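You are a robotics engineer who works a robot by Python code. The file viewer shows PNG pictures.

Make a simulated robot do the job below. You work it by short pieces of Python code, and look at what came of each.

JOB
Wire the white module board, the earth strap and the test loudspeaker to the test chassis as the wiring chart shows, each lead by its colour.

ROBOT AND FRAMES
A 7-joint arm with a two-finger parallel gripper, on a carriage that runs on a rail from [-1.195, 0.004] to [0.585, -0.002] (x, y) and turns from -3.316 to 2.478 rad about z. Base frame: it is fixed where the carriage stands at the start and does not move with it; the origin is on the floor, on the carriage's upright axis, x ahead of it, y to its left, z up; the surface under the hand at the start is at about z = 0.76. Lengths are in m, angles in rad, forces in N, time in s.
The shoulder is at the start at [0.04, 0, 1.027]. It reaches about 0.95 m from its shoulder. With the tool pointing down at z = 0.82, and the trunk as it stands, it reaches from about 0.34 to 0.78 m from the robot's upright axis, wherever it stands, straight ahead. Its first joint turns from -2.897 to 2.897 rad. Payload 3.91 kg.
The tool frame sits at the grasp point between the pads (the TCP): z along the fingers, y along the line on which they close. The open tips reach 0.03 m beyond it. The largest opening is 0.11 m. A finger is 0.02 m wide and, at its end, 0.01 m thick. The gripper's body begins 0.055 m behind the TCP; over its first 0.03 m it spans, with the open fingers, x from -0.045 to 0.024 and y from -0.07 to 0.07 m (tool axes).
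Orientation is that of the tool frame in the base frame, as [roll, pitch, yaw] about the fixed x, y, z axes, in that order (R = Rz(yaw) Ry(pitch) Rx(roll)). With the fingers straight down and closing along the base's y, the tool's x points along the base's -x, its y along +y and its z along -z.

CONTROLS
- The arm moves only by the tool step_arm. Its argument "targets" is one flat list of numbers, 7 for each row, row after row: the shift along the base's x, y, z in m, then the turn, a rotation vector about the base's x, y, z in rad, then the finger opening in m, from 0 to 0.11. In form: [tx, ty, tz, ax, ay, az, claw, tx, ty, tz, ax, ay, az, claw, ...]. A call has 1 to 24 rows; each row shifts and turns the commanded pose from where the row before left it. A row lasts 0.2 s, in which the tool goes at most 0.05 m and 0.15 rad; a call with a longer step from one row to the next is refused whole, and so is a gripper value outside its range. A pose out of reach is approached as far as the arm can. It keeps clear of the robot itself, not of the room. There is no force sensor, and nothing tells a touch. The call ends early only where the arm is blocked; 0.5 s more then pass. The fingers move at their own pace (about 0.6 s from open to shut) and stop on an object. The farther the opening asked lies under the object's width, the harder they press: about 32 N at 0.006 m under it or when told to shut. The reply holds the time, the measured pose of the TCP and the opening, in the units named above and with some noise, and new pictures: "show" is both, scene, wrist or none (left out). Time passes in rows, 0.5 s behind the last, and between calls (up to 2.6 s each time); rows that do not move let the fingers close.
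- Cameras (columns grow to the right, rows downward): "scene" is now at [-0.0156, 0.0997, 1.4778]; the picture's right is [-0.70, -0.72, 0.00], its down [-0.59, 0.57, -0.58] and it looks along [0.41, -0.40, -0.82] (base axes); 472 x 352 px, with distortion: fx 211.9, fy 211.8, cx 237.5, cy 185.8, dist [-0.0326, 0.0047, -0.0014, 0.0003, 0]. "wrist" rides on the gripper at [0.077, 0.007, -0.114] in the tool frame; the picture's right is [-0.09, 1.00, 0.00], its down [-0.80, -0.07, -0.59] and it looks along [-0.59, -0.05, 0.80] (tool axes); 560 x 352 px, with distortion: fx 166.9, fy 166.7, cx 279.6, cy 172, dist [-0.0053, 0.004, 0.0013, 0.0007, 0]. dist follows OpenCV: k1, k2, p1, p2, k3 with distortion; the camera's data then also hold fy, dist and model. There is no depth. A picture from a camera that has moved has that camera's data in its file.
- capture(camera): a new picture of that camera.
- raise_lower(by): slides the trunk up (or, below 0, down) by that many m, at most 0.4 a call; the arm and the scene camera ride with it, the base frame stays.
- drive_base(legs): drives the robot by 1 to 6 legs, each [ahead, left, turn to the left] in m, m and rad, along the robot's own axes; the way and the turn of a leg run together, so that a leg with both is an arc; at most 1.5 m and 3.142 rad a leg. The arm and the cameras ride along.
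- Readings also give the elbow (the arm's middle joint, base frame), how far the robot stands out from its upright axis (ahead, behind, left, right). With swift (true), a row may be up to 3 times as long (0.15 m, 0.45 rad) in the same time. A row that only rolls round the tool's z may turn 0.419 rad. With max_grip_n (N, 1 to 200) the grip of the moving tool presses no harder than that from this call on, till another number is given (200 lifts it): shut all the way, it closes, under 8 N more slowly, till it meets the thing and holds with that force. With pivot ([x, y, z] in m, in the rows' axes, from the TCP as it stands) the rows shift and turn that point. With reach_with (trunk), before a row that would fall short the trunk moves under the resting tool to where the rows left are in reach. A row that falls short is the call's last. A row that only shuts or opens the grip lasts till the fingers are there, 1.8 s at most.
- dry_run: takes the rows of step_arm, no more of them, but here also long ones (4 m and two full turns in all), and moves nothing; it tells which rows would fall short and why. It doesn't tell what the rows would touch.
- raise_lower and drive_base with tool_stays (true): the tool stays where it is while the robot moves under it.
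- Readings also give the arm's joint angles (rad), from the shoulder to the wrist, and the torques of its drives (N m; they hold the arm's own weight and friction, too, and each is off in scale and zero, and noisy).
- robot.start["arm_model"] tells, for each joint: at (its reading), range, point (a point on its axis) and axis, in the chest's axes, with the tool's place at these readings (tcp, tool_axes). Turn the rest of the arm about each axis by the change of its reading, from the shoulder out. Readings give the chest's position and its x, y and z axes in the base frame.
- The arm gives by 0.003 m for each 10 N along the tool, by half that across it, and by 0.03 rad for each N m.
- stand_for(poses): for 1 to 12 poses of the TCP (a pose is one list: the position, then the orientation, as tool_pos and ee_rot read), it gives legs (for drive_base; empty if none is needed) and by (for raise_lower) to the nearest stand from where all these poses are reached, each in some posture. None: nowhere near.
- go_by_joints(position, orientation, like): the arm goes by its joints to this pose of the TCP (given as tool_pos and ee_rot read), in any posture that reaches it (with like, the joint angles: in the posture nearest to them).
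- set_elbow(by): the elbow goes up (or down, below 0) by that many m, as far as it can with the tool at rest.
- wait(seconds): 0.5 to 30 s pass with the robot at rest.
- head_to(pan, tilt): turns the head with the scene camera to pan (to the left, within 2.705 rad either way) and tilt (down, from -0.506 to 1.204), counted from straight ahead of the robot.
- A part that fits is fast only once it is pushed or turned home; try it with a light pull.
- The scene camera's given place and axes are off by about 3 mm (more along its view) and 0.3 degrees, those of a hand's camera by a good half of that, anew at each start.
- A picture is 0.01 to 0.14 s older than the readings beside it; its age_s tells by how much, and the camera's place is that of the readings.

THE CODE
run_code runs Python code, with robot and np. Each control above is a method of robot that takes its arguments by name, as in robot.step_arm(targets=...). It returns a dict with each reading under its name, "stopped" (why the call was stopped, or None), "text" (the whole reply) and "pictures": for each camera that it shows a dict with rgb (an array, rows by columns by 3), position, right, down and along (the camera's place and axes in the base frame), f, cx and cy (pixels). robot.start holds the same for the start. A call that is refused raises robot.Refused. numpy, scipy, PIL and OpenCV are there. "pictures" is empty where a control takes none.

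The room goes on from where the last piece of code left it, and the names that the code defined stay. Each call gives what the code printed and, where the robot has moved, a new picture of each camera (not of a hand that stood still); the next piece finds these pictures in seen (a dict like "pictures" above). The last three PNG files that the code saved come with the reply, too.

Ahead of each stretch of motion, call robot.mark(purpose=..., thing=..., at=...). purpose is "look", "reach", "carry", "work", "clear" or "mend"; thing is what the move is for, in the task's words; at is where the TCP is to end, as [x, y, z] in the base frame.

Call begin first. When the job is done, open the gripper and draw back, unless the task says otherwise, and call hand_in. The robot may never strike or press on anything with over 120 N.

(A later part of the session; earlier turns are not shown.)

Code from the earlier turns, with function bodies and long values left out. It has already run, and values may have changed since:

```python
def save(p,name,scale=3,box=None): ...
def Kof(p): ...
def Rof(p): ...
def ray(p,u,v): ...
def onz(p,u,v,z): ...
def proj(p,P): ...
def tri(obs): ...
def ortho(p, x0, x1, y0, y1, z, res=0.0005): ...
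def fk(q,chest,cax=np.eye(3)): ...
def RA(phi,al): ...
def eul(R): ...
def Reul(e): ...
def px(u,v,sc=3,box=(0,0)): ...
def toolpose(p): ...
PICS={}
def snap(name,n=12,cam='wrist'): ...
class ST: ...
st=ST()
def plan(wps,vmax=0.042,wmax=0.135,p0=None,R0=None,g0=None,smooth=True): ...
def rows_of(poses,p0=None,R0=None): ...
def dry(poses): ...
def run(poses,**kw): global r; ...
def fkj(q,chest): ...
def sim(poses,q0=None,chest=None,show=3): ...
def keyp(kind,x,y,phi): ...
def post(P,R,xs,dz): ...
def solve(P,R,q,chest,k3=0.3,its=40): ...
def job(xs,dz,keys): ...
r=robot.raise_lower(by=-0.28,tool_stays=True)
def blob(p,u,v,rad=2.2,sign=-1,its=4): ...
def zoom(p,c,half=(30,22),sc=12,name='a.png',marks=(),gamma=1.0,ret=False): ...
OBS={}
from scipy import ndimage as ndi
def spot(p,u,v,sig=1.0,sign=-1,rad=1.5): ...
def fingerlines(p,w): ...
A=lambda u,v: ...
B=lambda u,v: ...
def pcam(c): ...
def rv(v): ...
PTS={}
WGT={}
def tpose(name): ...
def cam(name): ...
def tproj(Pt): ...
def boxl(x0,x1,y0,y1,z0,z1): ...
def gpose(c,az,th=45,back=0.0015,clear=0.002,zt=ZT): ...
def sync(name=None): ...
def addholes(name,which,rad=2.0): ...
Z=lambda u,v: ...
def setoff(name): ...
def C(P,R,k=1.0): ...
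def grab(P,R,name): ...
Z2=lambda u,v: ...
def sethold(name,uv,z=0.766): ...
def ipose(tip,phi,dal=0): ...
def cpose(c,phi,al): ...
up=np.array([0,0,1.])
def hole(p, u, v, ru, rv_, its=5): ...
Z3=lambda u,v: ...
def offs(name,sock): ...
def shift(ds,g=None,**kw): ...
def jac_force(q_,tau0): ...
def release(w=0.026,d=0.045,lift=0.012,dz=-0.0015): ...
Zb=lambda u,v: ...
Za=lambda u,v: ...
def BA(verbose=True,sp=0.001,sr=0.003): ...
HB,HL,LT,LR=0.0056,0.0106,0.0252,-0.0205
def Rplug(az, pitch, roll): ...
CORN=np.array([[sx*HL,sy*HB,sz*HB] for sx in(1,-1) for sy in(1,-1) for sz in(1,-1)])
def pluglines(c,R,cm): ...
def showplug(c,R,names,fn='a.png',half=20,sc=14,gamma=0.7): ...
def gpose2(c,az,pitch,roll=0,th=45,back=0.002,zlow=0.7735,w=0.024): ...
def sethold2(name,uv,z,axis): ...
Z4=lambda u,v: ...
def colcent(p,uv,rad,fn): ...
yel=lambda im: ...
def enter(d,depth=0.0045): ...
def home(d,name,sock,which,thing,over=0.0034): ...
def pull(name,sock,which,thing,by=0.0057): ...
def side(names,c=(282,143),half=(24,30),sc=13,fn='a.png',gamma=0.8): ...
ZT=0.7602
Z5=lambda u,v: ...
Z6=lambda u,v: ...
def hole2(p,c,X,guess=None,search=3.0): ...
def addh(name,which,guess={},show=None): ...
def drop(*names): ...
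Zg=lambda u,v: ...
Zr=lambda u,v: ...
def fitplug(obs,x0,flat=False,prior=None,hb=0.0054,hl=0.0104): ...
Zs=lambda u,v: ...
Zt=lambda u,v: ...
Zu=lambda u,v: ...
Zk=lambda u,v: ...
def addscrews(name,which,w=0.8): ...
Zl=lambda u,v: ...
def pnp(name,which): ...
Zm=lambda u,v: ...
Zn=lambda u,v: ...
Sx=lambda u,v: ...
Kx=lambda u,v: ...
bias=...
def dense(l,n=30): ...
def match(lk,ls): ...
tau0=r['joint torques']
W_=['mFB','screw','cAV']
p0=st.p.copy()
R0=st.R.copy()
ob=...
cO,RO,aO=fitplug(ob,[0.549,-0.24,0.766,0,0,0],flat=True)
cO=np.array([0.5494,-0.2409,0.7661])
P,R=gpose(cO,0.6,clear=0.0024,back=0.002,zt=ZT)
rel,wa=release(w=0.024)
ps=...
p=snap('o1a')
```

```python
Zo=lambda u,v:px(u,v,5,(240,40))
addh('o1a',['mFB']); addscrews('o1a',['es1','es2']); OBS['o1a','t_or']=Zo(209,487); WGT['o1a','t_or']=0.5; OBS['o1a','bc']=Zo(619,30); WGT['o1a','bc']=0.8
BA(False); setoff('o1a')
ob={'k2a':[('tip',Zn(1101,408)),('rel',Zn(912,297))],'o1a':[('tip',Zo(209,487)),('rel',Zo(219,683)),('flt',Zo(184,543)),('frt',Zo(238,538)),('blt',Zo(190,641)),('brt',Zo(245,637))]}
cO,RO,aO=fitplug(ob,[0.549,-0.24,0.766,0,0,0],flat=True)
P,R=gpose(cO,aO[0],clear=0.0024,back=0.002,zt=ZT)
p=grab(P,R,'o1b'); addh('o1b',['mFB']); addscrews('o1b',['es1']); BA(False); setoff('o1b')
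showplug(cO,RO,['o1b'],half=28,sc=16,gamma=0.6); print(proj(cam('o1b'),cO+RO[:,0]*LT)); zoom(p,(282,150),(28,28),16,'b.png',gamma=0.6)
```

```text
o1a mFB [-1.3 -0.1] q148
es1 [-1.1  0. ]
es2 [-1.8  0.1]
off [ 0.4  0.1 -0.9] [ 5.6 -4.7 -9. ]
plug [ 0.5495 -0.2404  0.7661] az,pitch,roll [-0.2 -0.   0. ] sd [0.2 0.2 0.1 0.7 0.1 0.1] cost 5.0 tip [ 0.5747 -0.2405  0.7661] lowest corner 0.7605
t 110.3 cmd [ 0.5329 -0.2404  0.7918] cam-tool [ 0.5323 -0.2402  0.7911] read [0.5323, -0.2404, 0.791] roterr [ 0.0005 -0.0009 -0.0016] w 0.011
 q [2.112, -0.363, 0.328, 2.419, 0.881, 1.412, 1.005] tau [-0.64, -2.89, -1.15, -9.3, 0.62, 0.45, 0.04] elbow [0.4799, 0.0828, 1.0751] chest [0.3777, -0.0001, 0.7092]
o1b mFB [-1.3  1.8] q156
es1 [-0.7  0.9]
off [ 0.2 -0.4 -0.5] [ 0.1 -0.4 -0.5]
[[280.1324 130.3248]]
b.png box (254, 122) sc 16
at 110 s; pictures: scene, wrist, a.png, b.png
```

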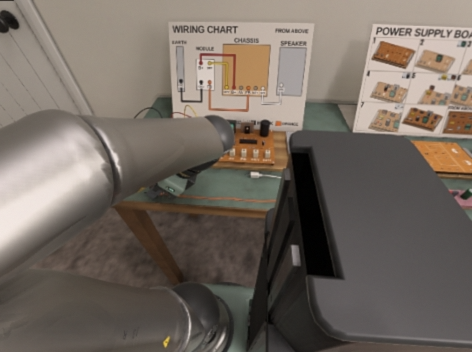

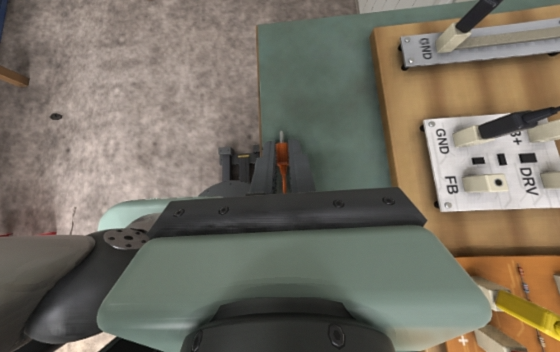

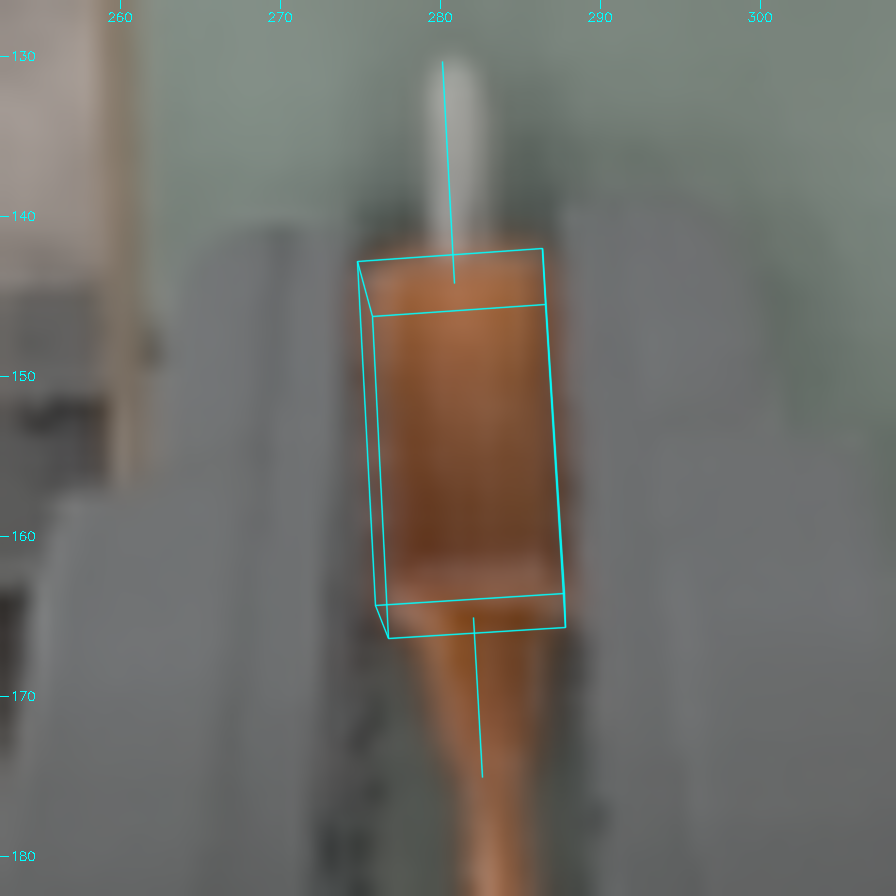

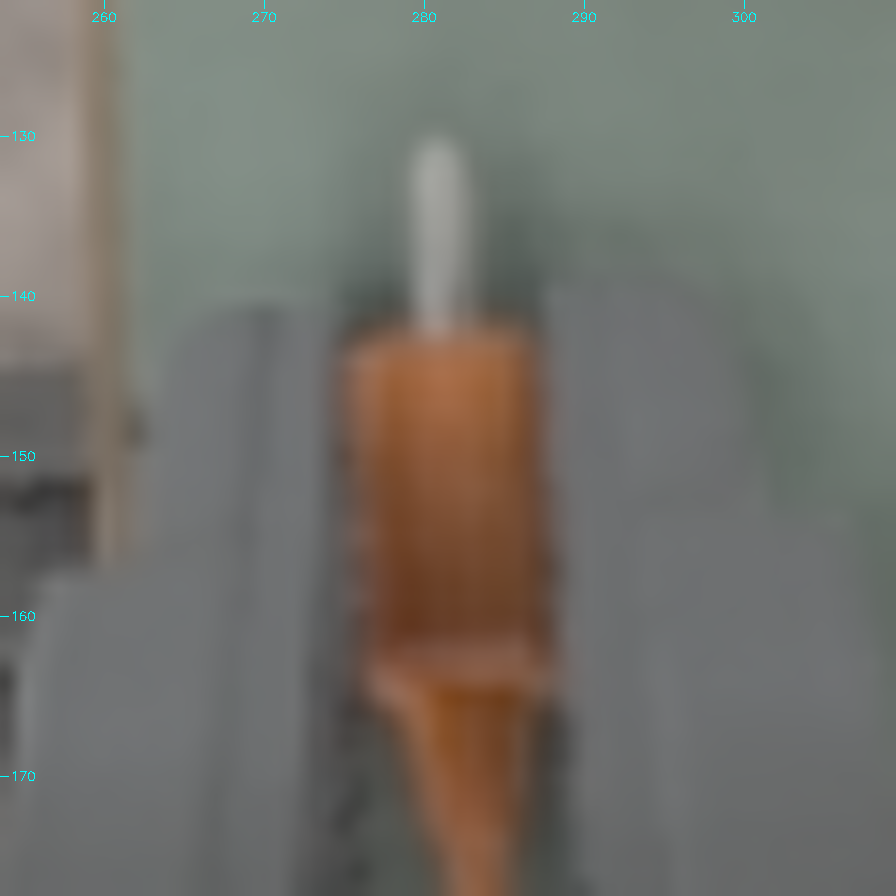

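```python
sethold('o1b',(280.7,130.3),0.7661)
S=PTS['mFB']
wps=[(*cpose([0.551,-0.248,0.79],1,38),0),(*cpose([0.546,-0.283,0.82],25,-3),0),(*cpose([0.519,-0.348,0.835],76,-40),0),(*ipose(S+0.007*up,92),0)]
ps=plan(wps,vmax=0.024,wmax=0.125); sim(ps,show=6); dry(ps)
robot.mark(purpose="carry",thing="orange lead to module FB",at=list(map(float,ipose(S-0.0145*up,92)[0])))
run(ps); p=snap('o1c'); zoom(p,(260,125),(130,70),5,'a.png',gamma=0.8)
addh('o1c',['mFB','cAV','cFB'],show='b.png'); addscrews('o1c',['screw','es1']); print(proj(cam('o1c'),PTS['k_wh']),proj(cam('o1c'),PTS['k_o1'])); BA(False); d=offs('o1c','mFB'); setoff('o1c'); side(['o1b','o1c'],gamma=0.6,fn='c.png')
```

```text
hold {'tip': array([0.0118, 0.0003, 0.0471]), 'ax': array([0.7101, 0.    , 0.7041]), 'uv': array([280.7, 130.3]), 'th': np.float64(44.75629329043321)}
0 [ 2.09 -0.39  0.36  2.32  0.8   1.43  1.14] dq 0.14 wrist [ 0.41 -0.25  0.98] elb [0.48 0.09 1.07]
6 [ 1.95 -0.33  0.62  2.02  0.23  1.39  1.36] dq 0.11 wrist [ 0.54 -0.28  1.05] elb [0.47 0.08 1.08]
12 [ 1.72 -0.41  0.56  2.12 -0.13  1.08  1.07] dq 0.07 wrist [ 0.58 -0.22  1.04] elb [0.46 0.12 1.07]
18 [ 1.42 -0.41  0.16  2.3  -0.3   0.49  0.49] dq 0.16 wrist [ 0.5  -0.22  0.99] elb [0.41 0.12 1.07]
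dry 19 every row is in reach
t 114.5 cmd [ 0.5091 -0.3692  0.8472] cam-tool [ 0.5093 -0.3675  0.8446] read [0.5087, -0.3686, 0.8465] roterr [ 0.003  -0.0035  0.0024] w 0.011
 q [1.641, -0.431, 0.307, 2.309, -0.058, 0.473, 0.264] tau [-0.58, -3.54, -0.87, -11.25, 0.08, -0.82, 0.04] elbow [0.4396, 0.1252, 1.0697] chest [0.3777, 0.0, 0.7094]
a.png box (130, 55) sc 5
o1c mFB [ 0.4 -0.7] q73; cAV [ 0.  -0.8] q68; cFB [ 0.2 -0.8] q71
screw [-0.3 -1.4]
es1 [ 1. -0.]
[[264.062  152.4226]] [[255.3111 171.1986]]
tip-socket mm [0.04 1.56 5.22] along view -1.56 lateral 0.11 axis [ 0.0024  0.0013 -1.    ]
off [-0.   1.5 -1.8] [ 1.3 -2.4  1. ]
at 115 s; pictures: scene, wrist, a.png, b.png, c.png
```

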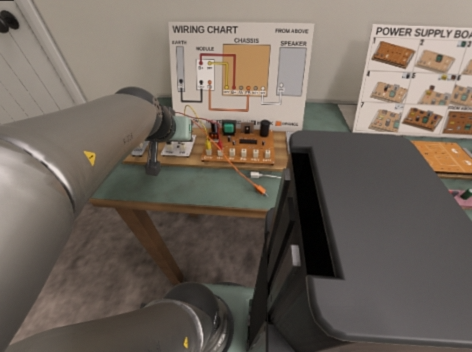

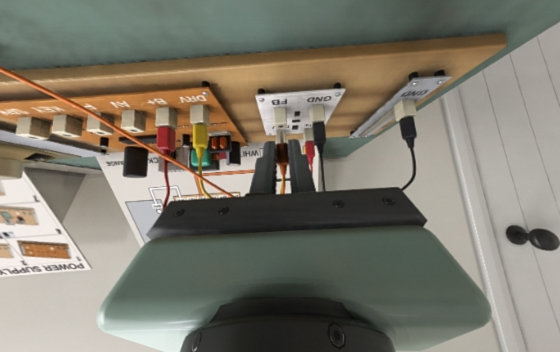

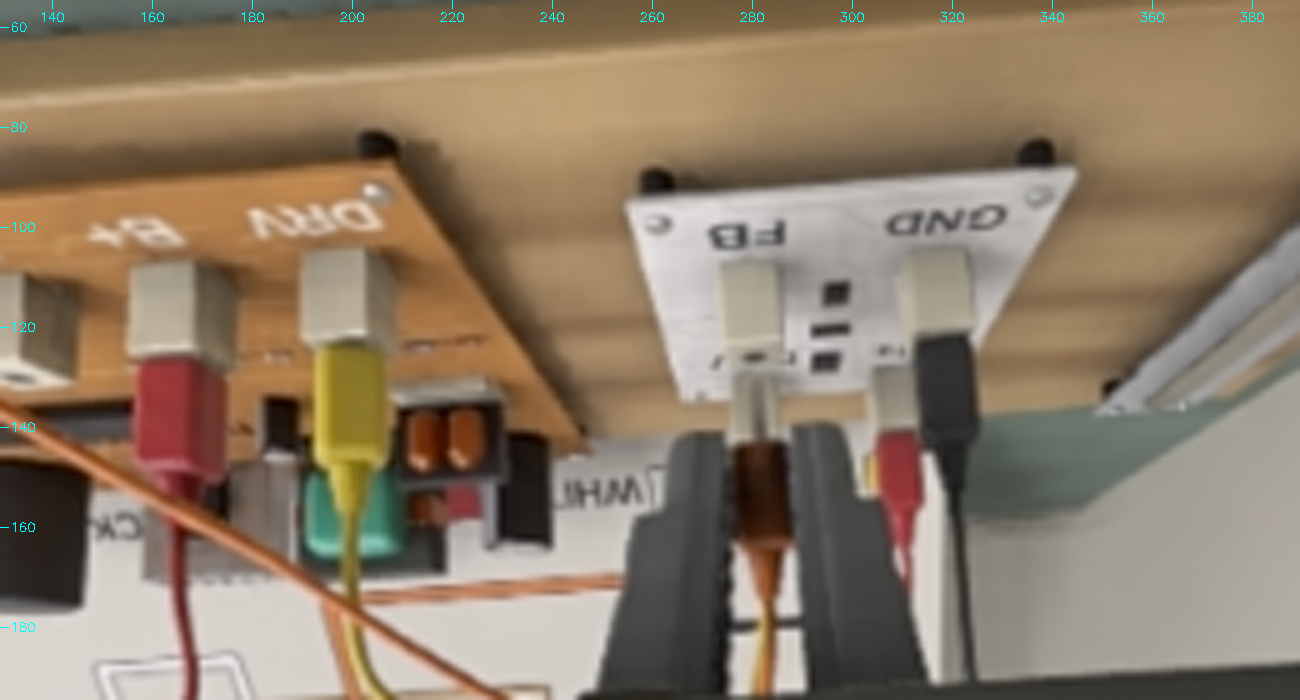

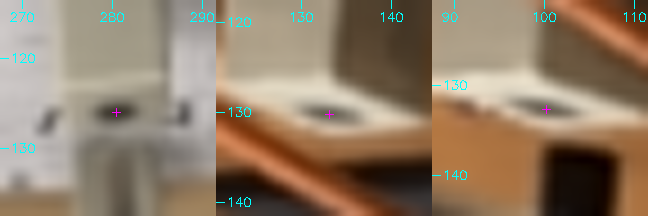

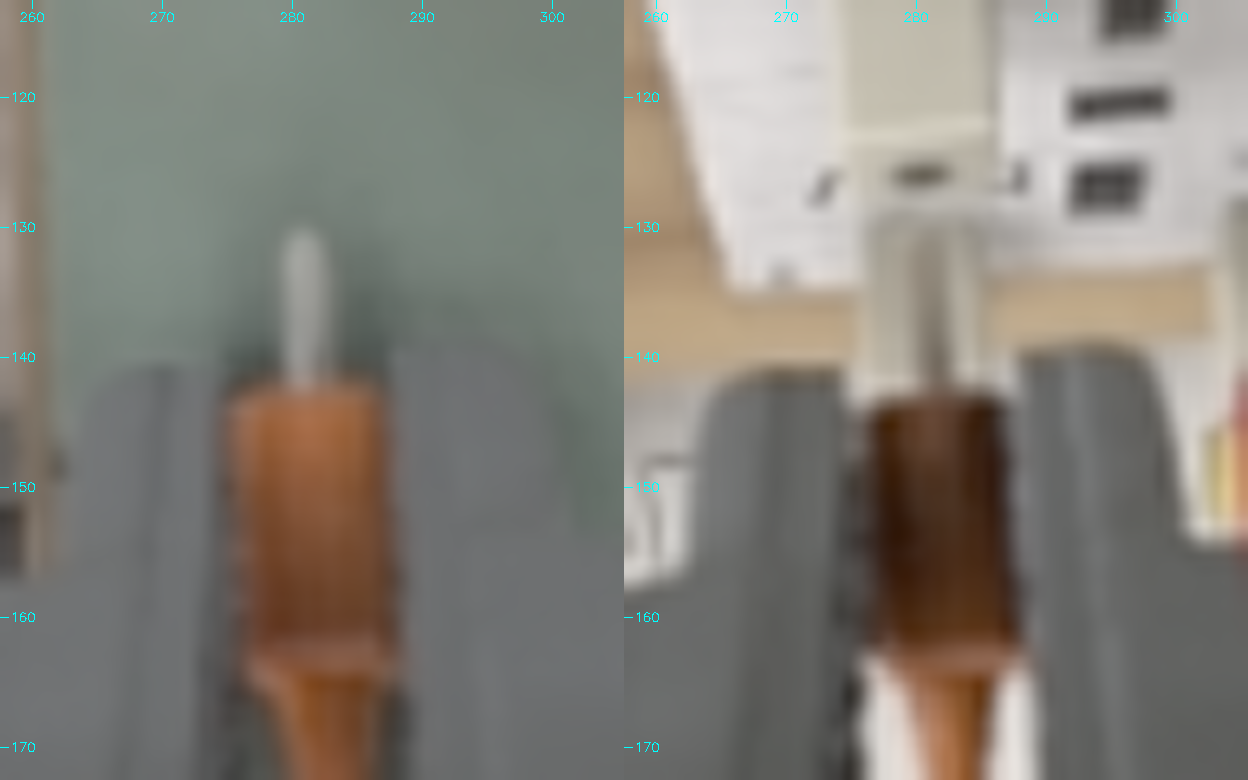

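```python
tau0=r['joint torques']
robot.mark(purpose="work",thing="press orange plug into module FB",at=list(map(float,ipose(PTS['mFB']-0.0145*up,92)[0])))
W_=['screw','cAV','cFB','cKEY']
enter(d,0.005); p=snap('o1d'); pnp('o1d',W_); d=offs('o1d','mFB'); print('F',jac_force(r,tau0)); setoff('o1d'); side(['o1c','o1d'],gamma=0.6)
```

```text
t 116.0 cmd [ 0.5091 -0.3707  0.837 ] cam-tool [ 0.5092 -0.3687  0.8363] read [0.5084, -0.3696, 0.8372] roterr [ 0.0011 -0.0046 -0.0027] w 0.011
 q [1.651, -0.422, 0.321, 2.33, -0.066, 0.442, 0.279] tau [-0.4, -1.73, -0.96, -10.1, 0.08, -0.77, 0.04] elbow [0.4422, 0.1226, 1.0705] chest [0.3777, 0.0001, 0.7094]
o1d cAV [ 2.4 -2.8] q2; cFB [0.2 0. ] q58; cKEY [0.6 0.5] q0
screw [-0.3  0.3]
tip-socket mm [ 0.22  0.65 -3.84] along view -0.64 lateral 0.22 axis [ 0.0044  0.0012 -1.    ]
F [-0.136   3.3391  3.8452]
off [ 0.2  2.2 -0.6] [ 1.2 -4.4 -3. ]
at 116 s; pictures: scene, wrist, a.png
```

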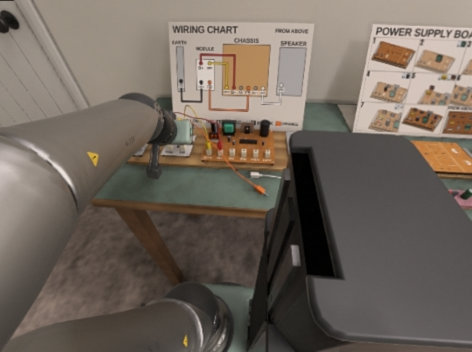

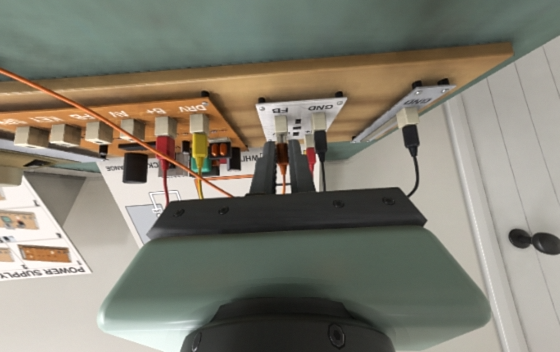

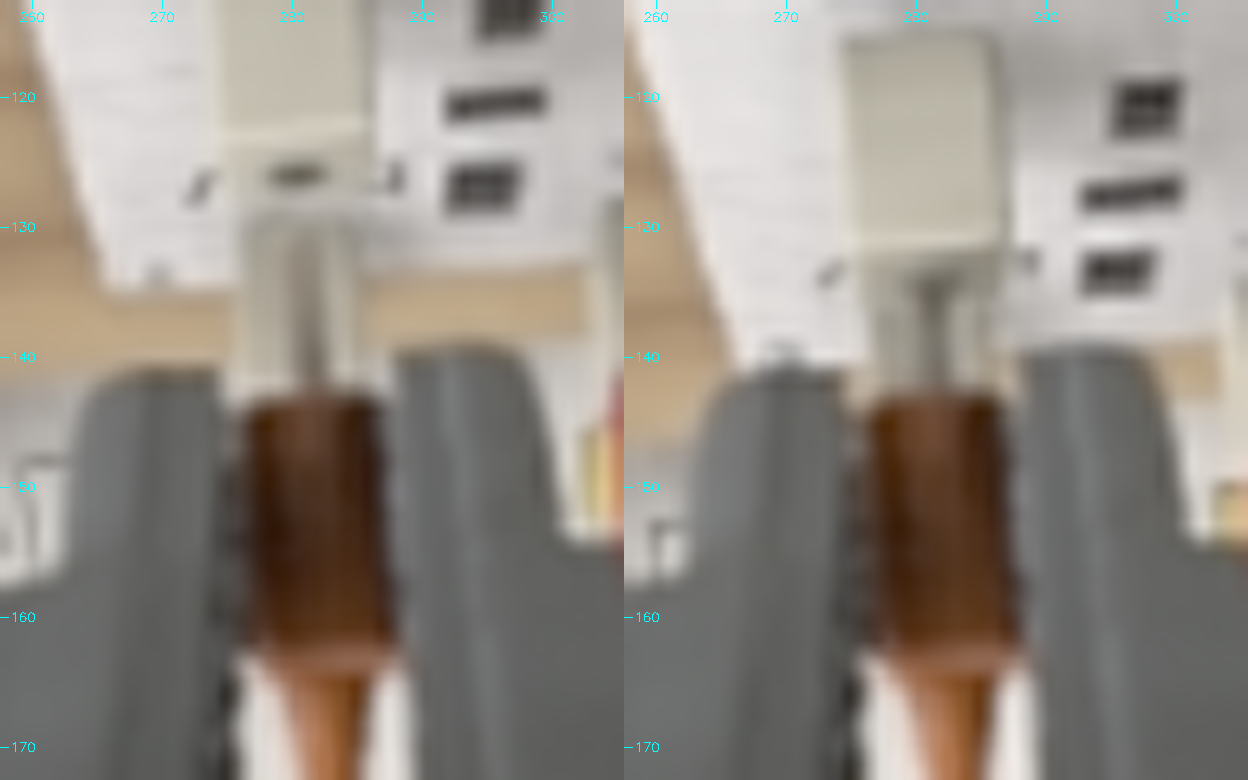

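```python
W_=['screw','cFB','es1']
d,F=home(d,'o1e','mFB',W_,'',over=0.0033)
if d[2]<-0.0138:
    pull('o1f','mFB',W_,'orange plug in module FB',by=0.0065); side(['o1e','o1f'],gamma=0.6)
else: side(['o1d','o1e'],gamma=0.6)
```

```text
t 117.1 cmd [ 0.5091 -0.3707  0.823 ] cam-tool [ 0.5086 -0.3675  0.8259] read [0.5079, -0.3698, 0.8271] roterr [-0.0077 -0.0046 -0.0025] w 0.011
 q [1.663, -0.419, 0.337, 2.358, -0.077, 0.401, 0.295] tau [-0.34, 0.46, -0.01, -5.43, 0.21, 0.24, 0.1] elbow [0.4422, 0.1221, 1.0688] chest [0.3776, 0.0003, 0.7095]
o1e cFB [-1.9 -0.6] q15
screw [-1.5 -1. ]
es1 [ 0.3 -0.2]
tip-socket mm [  0.09   0.53 -13.84] along view -0.53 lateral 0.06 axis [ 0.0038 -0.008  -1.    ]
F [-0.1126  0.221  11.5614]
off [0.1 2.4 3. ] [-8.  -3.8 -1.5]
t 117.7 cmd [ 0.5091 -0.3707  0.8295] cam-tool [ 0.509  -0.3699  0.8267] read [0.508, -0.3702, 0.8275] roterr [ 0.0035 -0.0029 -0.002 ] w 0.0109
 q [1.658, -0.415, 0.332, 2.349, -0.075, 0.419, 0.291] tau [-0.72, -3.11, -1.9, -12.79, 0.08, -1.27, 0.03] elbow [0.4409, 0.1176, 1.0738] chest [0.3778, 0.0, 0.7091]
o1f cFB [1.4 0.6] q21
screw [0.4 1. ]
es1 [-1.5  1.3]
tip-socket mm [ -0.04   0.49 -13.81] along view -0.49 lateral -0.06 axis [ 0.0027  0.0038 -1.    ]
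F [ 0.0989  4.6336 -0.7474]
off [-0.   1.9 -3.1] [ 3.8 -2.7 -2.4]
at 118 s; pictures: scene, wrist, a.png
```

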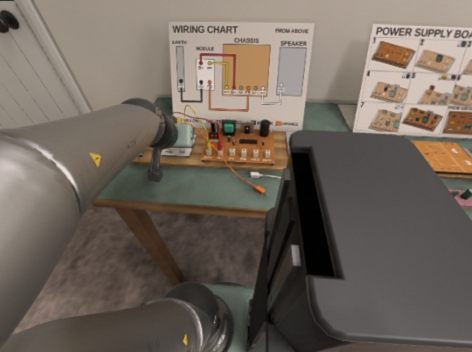

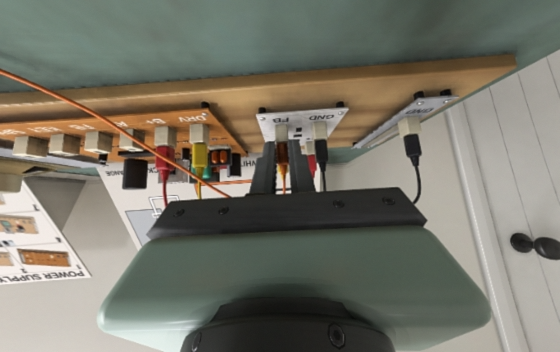

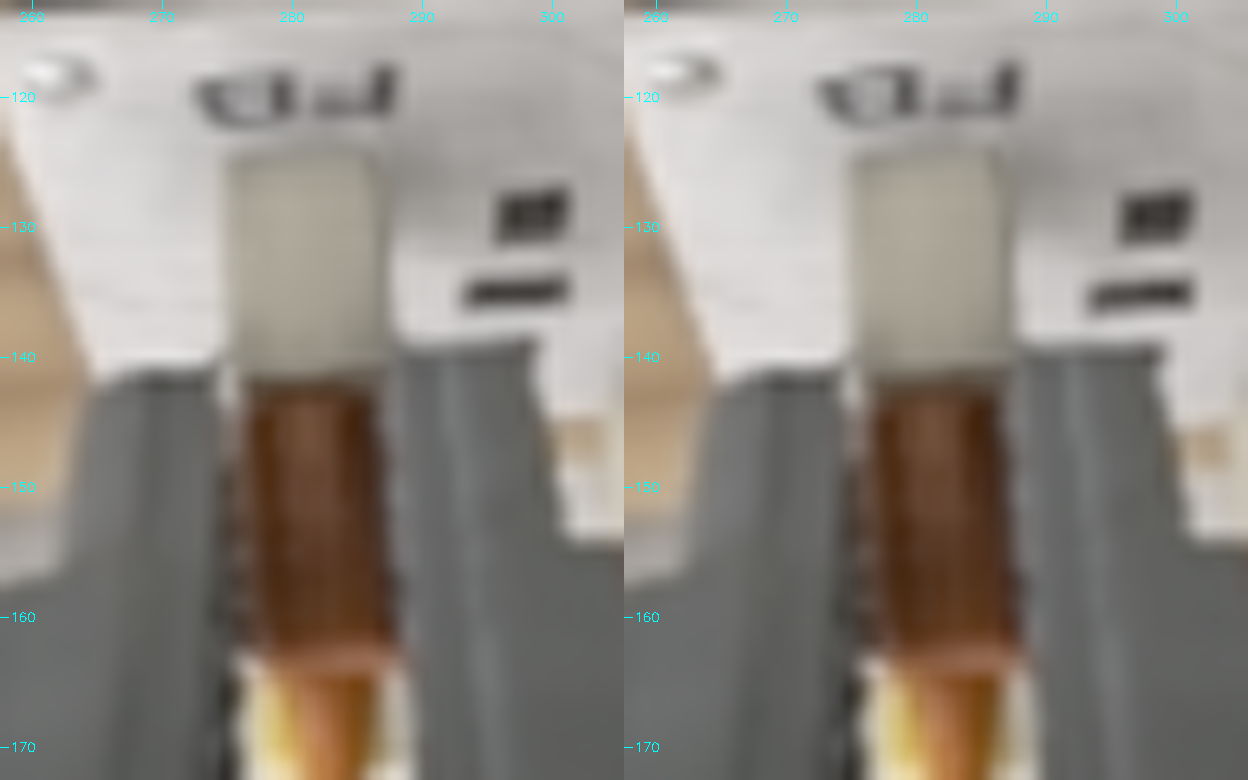

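```python
drop('o1d','o1e','o1f')
S7=snap('s7',16,'scene'); zoom(S7,(255,183),(22,20),20,'c.png')
print([onz(S7,*(np.array(uv)-bias),z) for uv,z in [((259.7,188.7),0.768),((266,196),0.764),((255,184),0.772)]])
rel,wa=release(w=0.022)
ps=rel+plan([wa,([0.42,-0.275,0.915],RA(122,-10),0.025),([0.328,-0.283,0.872],RA(145,24),0.025)],p0=rel[-1][0],g0=0.022)
sim(ps,show=5); dry(ps)
robot.mark(purpose="clear",thing="orange plug in module FB",at=list(map(float,wa[0])))
run(ps[:6]); snap('o1g')
robot.mark(purpose="reach",thing="orange lead, chassis-end plug",at=[0.305,-0.275,0.795])
run(ps[6:]); p=snap('o2a')
zoom(PICS['o1g'],(165,100),(165,90),4,'a.png',gamma=0.8); zoom(p,(240,110),(120,85),5,'b.png',gamma=0.8)
```

```text
c.png box (233, 163) sc 20
[array([ 0.2908, -0.269 ,  0.768 ]), array([ 0.2752, -0.2502,  0.764 ]), array([ 0.3029, -0.2802,  0.772 ])]
0 [ 1.66 -0.41  0.34  2.35 -0.09  0.41  0.31] dq 0.02 wrist [ 0.5  -0.23  0.97] elb [0.44 0.12 1.07]
5 [ 1.44 -0.52  0.1   2.2  -0.01  0.85  0.05] dq 0.15 wrist [ 0.48 -0.2   1.06] elb [0.4  0.16 1.06]
10 [ 1.31 -0.39 -0.21  1.94 -0.03  1.48 -0.54] dq 0.1 wrist [ 0.4  -0.25  1.12] elb [0.38 0.11 1.07]
15 [ 1.35 -0.18 -0.24  1.94 -0.39  1.63 -0.95] dq 0.08 wrist [ 0.4  -0.33  1.06] elb [0.4  0.03 1.09]
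dry 16 every row is in reach
t 119.5 cmd [ 0.4958 -0.3156  0.8899] cam-tool [ 0.496  -0.3155  0.8872] read [0.4948, -0.3166, 0.8885] roterr [ 0.0045 -0.0012 -0.0051] w 0.0228
 q [1.482, -0.525, 0.126, 2.197, 0.024, 0.85, 0.016] tau [-0.27, -1.33, -0.24, -11.49, 0.04, -0.73, 0.09] elbow [0.4113, 0.1592, 1.0549] chest [0.3777, -0.0001, 0.7094]
t 122.1 cmd [ 0.328 -0.283  0.872] cam-tool [ 0.3268 -0.2824  0.8706] read [0.3278, -0.2828, 0.871] roterr [ 0.0042  0.0049 -0.0022] w 0.0244
 q [1.335, -0.185, -0.255, 1.943, -0.394, 1.625, -0.944] tau [-0.95, -6.68, 1.03, -10.14, -0.2, 0.28, 0.05] elbow [0.4039, 0.028, 1.0862] chest [0.3791, -0.0001, 0.7094]
a.png box (0, 10) sc 4
b.png box (120, 25) sc 5
at 122 s; pictures: scene, wrist, c.png, a.png, b.png
```

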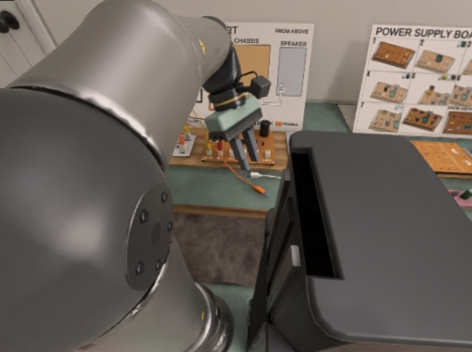

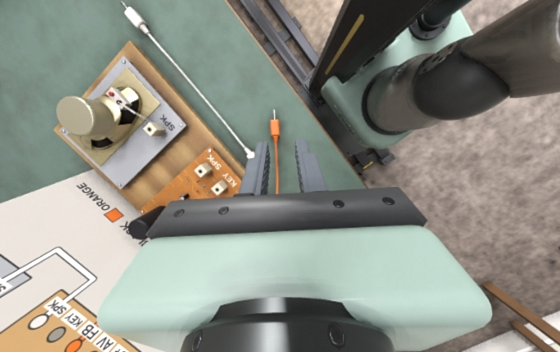

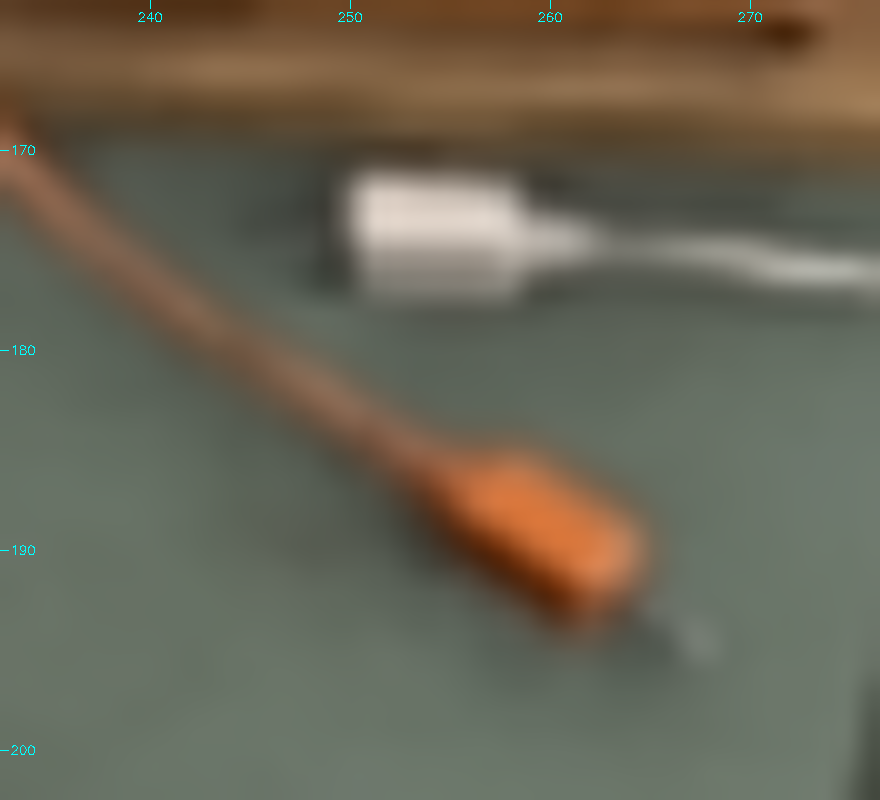

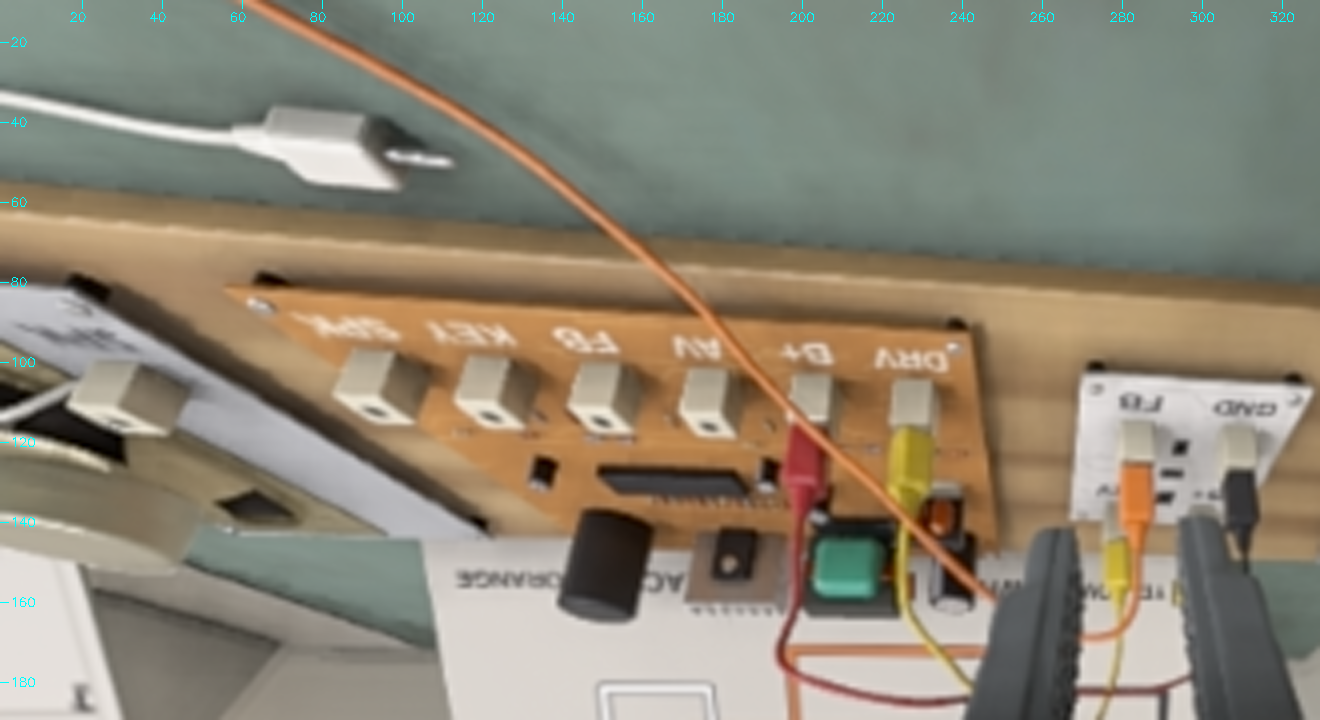

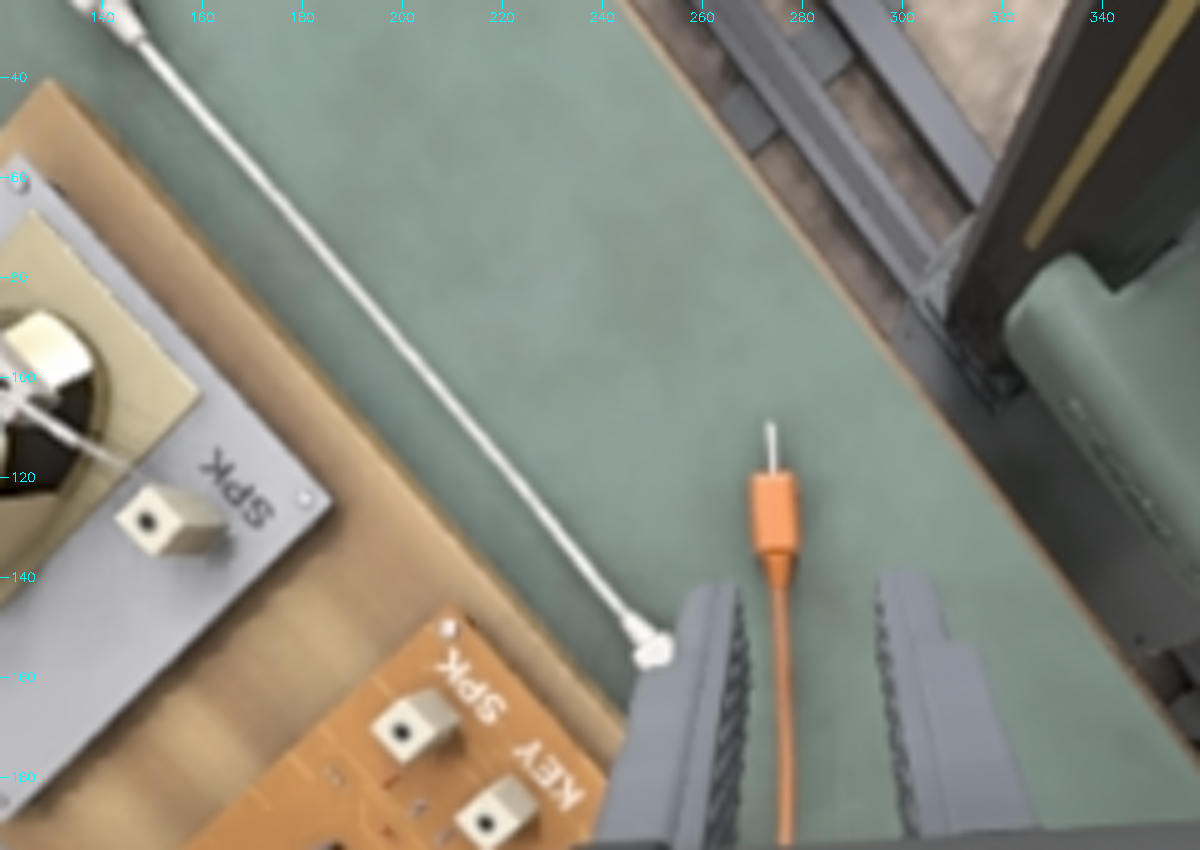

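```python
Zp=lambda u,v:px(u,v,5,(120,25)); Zq=lambda u,v:px(u,v,4,(0,10))
addh('o1g',['cAV','cFB','cKEY','cSPK','sSPK']); addh('o2a',['cKEY','cSPK','sSPK']); addscrews('o2a',['ss2'])
OBS['o2a','screw2']=spot(PICS['o2a'],*Zp(449,627),sign=1,sig=1.2); OBS['v1b','screw2']=spot(PICS['v1b'],*px(633,49,4,(100,0)),sign=1,sig=1.2); OBS['o1g','screw2']=Zq(262,305)
for a in['o2a','v1b','o1g']: WGT[a,'screw2']=0.6
BA(False)
obW={'r1g':[('tip',Zg(869,204)),('rel',Zg(703,203))],'o1g':[('tip',Zq(455,163)),('rel',Zq(231,135))],'v1b':[('tip',(285.1,62.6))],'y1a':[('tip',Z(610,161))],'o2a':[('rel',Zp(624,618))]}
cW,RW_,aW=fitplug(obW,[0.304,-0.321,0.766,0,0,0],flat=True)
b2=np.array([254.4,174.4])-proj(S7,cW)[0]; print(b2,bias)
_cam=cam
def cam(name):
    if name.startswith('s') and name[1:].isdigit():
        p=dict(PICS[name]); p['cx']=p['cx']+b2[0]; p['cy']=p['cy']+b2[1]; return p
    return _cam(name)
S8=snap('s8',24,'scene'); zoom(S8,(255,183),(22,20),20,'c.png')
ob={'o2a':[('tip',Zp(770,421)),('rel',Zp(780,588)),('flt',Zp(751,475)),('frt',Zp(795,473)),('blt',Zp(754,553)),('brt',Zp(799,551))],'s8':[('tip',(267.9,195)),('mid',(259.7,189.5))]}
cO,RO,aO=fitplug(ob,[0.29,-0.269,0.767,143,5,0],prior=lambda c,R:[((CORN@R.T+c)[:,2].min()-0.7605)/0.0003]); showplug(cO,RO,['o2a','s8'],half=24,sc=15)
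```

```text
o1g cAV [-0.1 -0.5] q98; cFB [ 0.  -0.4] q111; cKEY [ 0.  -0.5] q96; cSPK [ 0.  -0.4] q91; sSPK [ 0.4 -0.3] q53
o2a cKEY [-0.6 -1.2] q158; cSPK [-0.5 -1.1] q161; sSPK [-0.5 -1.1] q163
ss2 [2.4 0.3]
plug [ 0.3064 -0.3209  0.7661] az,pitch,roll [-1.3 -0.   0. ] sd [0.3 0.3 0.1 0.6 0.1 0.1] cost 2.8 tip [ 0.3316 -0.3215  0.7661] lowest corner 0.7605
[ 2.4946 -0.4138] [ 1.9215 -0.9284]
c.png box (233, 163) sc 20
plug [ 0.2925 -0.2695  0.7669] az,pitch,roll [143.4   2.7   3.1] sd [0.4 0.4 0.9 1.1 3.6 5.5] cost 2.2 tip [ 0.2723 -0.2545  0.7657] lowest corner 0.7605
at 122 s; pictures: c.png, a.png
```

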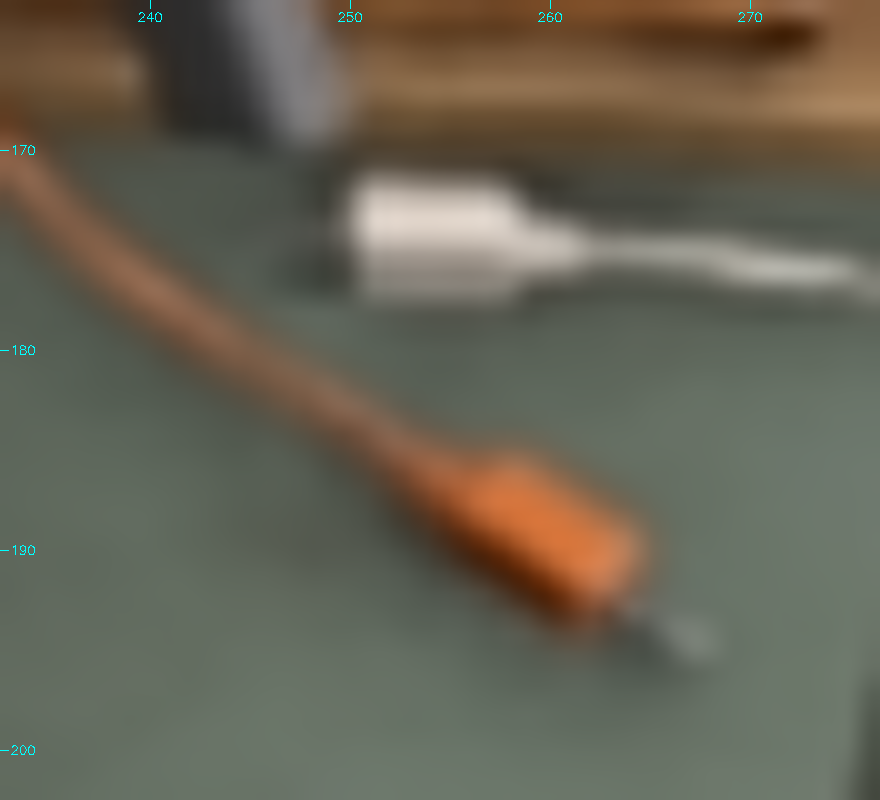

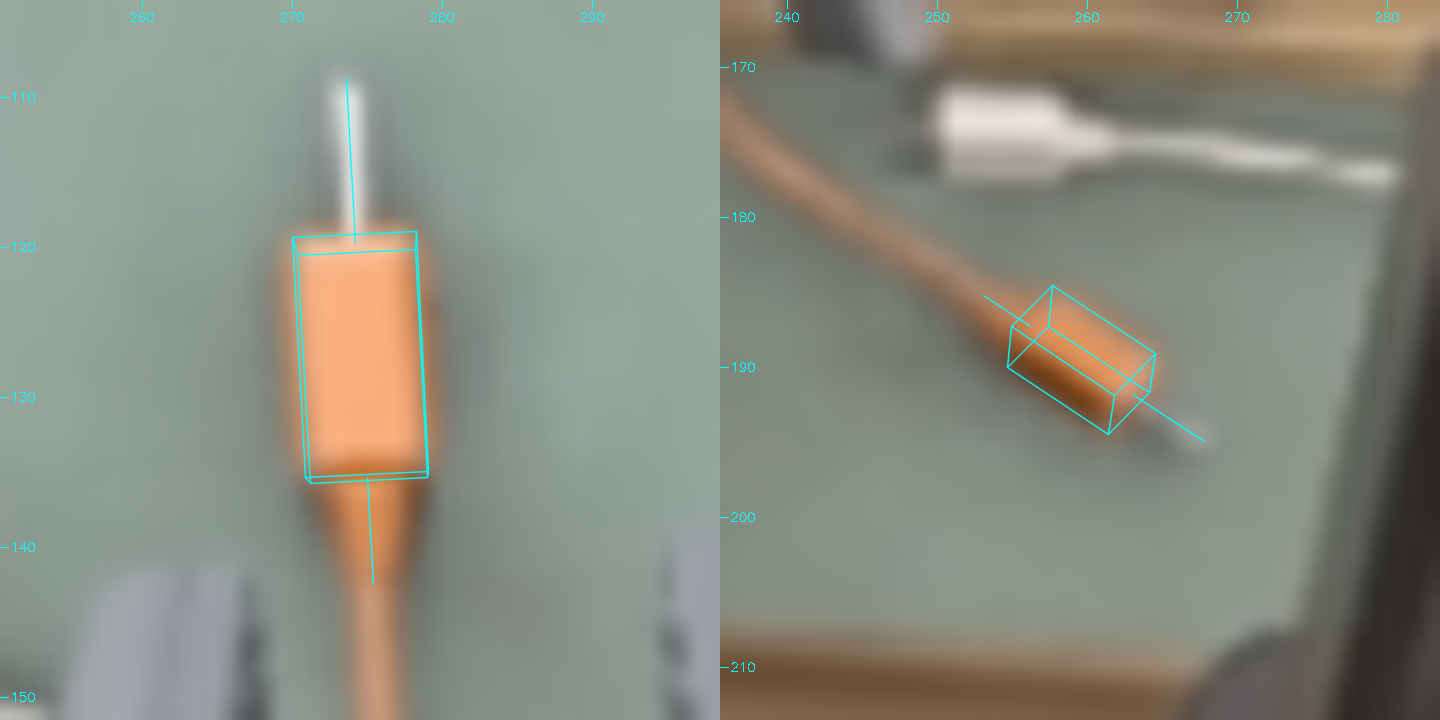

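```python
def ridge(name,pts,fn,half=3.5):
    # refine points across a coloured wire
    im=np.asarray(PICS[name]['rgb'],float); f=fn(im); out=[]; pts=np.array(pts,float)
    for i,q in enumerate(pts):
        t=pts[min(i+1,len(pts)-1)]-pts[max(i-1,0)]; n=np.array([-t[1],t[0]])/np.linalg.norm(t); ss=np.linspace(-half,half,57)
        v=ndi.map_coordinates(f,[q[1]+ss*n[1],q[0]+ss*n[0]],order=3,mode='nearest'); w=np.clip(v-(v.min()+0.3*np.ptp(v)),0,None); out.append(q+n*(w*ss).sum()/w.sum())
    return np.array(out)
org=lambda im:im[...,0]-im[...,1]
L2=ridge('o2a',[(275.5,v) for v in (143,150,160,170,180,190)],org)
L1=ridge('o1g',[(46,2),(63,10),(80,19),(95,27),(110,35),(125,45),(140,58),(160,74),(180,93),(200,114),(225,139),(245,156)],org,4.5)
LS=ridge('s8',[(253,185),(250,183.3),(246,180.7),(242,178),(238,175),(234,171)],org,2.5)
def match2(na,la,nb,lb,t0=0.15,t1=0.32):
    c=cam(na); D=dense(lb,60); out=[]
    for uv in la:
        d=ray(c,*uv); ts=np.linspace(t0,t1,700); X=c['position']+ts[:,None]*d; pr=proj(cam(nb),X)
        dist=np.linalg.norm(pr[:,None]-D[None],axis=2).min(1); k=np.argmin(dist); out.append(X[k]); print(np.round(X[k],4),round(dist[k],1))
    return np.array(out)
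match2('o2a',L2,'o1g',L1); print(); match2('o2a',L2,'s8',LS)
zoom(PICS['o1g'],(40,20),(40,20),12,'a.png')
for th in (45,40):
    P,R=gpose2(cO,143.4,2,roll=0,th=th,zlow=0.7624,back=-0.006); print(th,P,R.T@(cO-P)); print(np.round((np.array([[0.401,-0.38,0.831],[0.401,-0.385,0.857],[0.403,-0.385,0.875],[0.432,-0.378,0.889],[0.435,-0.38,0.856]])-P)@R,3))
```

```text
[ 0.3094 -0.2827  0.7609] 17.2
[ 0.3173 -0.2883  0.7669] 0.1
[ 0.3288 -0.2969  0.7672] 0.1
[ 0.3405 -0.3059  0.7673] 0.1
[ 0.352  -0.3147  0.7699] 0.1
[ 0.3626 -0.3236  0.7746] 0.1

[ 0.3094 -0.2823  0.766 ] 0.1
[ 0.3173 -0.2883  0.7666] 0.0
[ 0.3289 -0.2971  0.7663] 0.0
[ 0.3406 -0.3061  0.7666] 0.0
[ 0.3521 -0.3149  0.7692] 0.0
[ 0.3631 -0.3242  0.7723] 0.7
a.png box (0, 0) sc 12
45 [ 0.3041 -0.2781  0.7912] [-0.006  -0.      0.0276]
[[-0.074 -0.024 -0.124]
 [-0.059 -0.028 -0.145]
 [-0.048 -0.027 -0.159]
 [-0.052 -0.004 -0.182]
 [-0.077 -0.004 -0.161]]
40 [ 0.3022 -0.2768  0.7922] [-0.006   0.      0.0274]
[[-0.087 -0.024 -0.117]
 [-0.073 -0.028 -0.14 ]
 [-0.064 -0.027 -0.155]
 [-0.07  -0.004 -0.178]
 [-0.093 -0.004 -0.154]]
at 122 s; pictures: a.png
```

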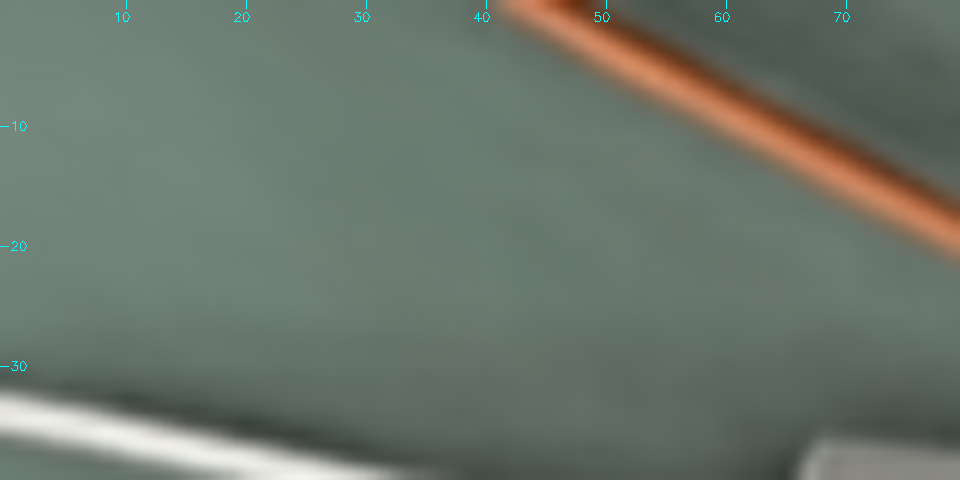

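```python
del OBS['o2a','ss2']; BA(False)
cO,RO,aO=fitplug(ob,[0.29,-0.269,0.767,143,0,0],flat=True); setoff('o2a')
P,R=gpose(cO,aO[0],th=39,clear=0.0022,back=0.004,zt=ZT); print(R.T@(cO-P))
ps=plan([(*C(P-0.008*R[:,2]+[0,0,0.018],R),0.024)],vmax=0.025); run(ps); p=snap('o2b')
addh('o2b',['sSPK']); addscrews('o2b',['ss1','screw2']); BA(False); setoff('o2b')
showplug(cO,RO,['o2b'],half=30,sc=14,gamma=0.7)
```

```text
plug [ 0.2926 -0.2693  0.7661] az,pitch,roll [143.3   0.    0. ] sd [0.3 0.3 0.1 1.  0.1 0.1] cost 2.7 tip [ 0.2724 -0.2542  0.7661] lowest corner 0.7605
off [ 0.1  0.4 -1.2] [ 3.7  4.3 -1.4]
[-0.0046  0.      0.0296]
t 123.1 cmd [ 0.3086 -0.2817  0.8174] cam-tool [ 0.3078 -0.2816  0.8159] read [0.3086, -0.2806, 0.8163] roterr [ 0.0019  0.0042 -0.0033] w 0.0244
 q [1.333, -0.063, -0.244, 2.059, -0.546, 1.59, -0.82] tau [-0.92, -7.95, 0.66, -9.17, -0.2, 0.49, 0.07] elbow [0.4137, -0.0151, 1.0944] chest [0.3791, -0.0, 0.7094]
o2b sSPK [0.1 0. ] q167
ss1 [ 0.7 -1.5]
screw2 [-0.3 -0.5]
off [-0.9 -0.  -1.6] [ 1.7  4.  -2.6]
at 123 s; pictures: scene, wrist, a.png
```

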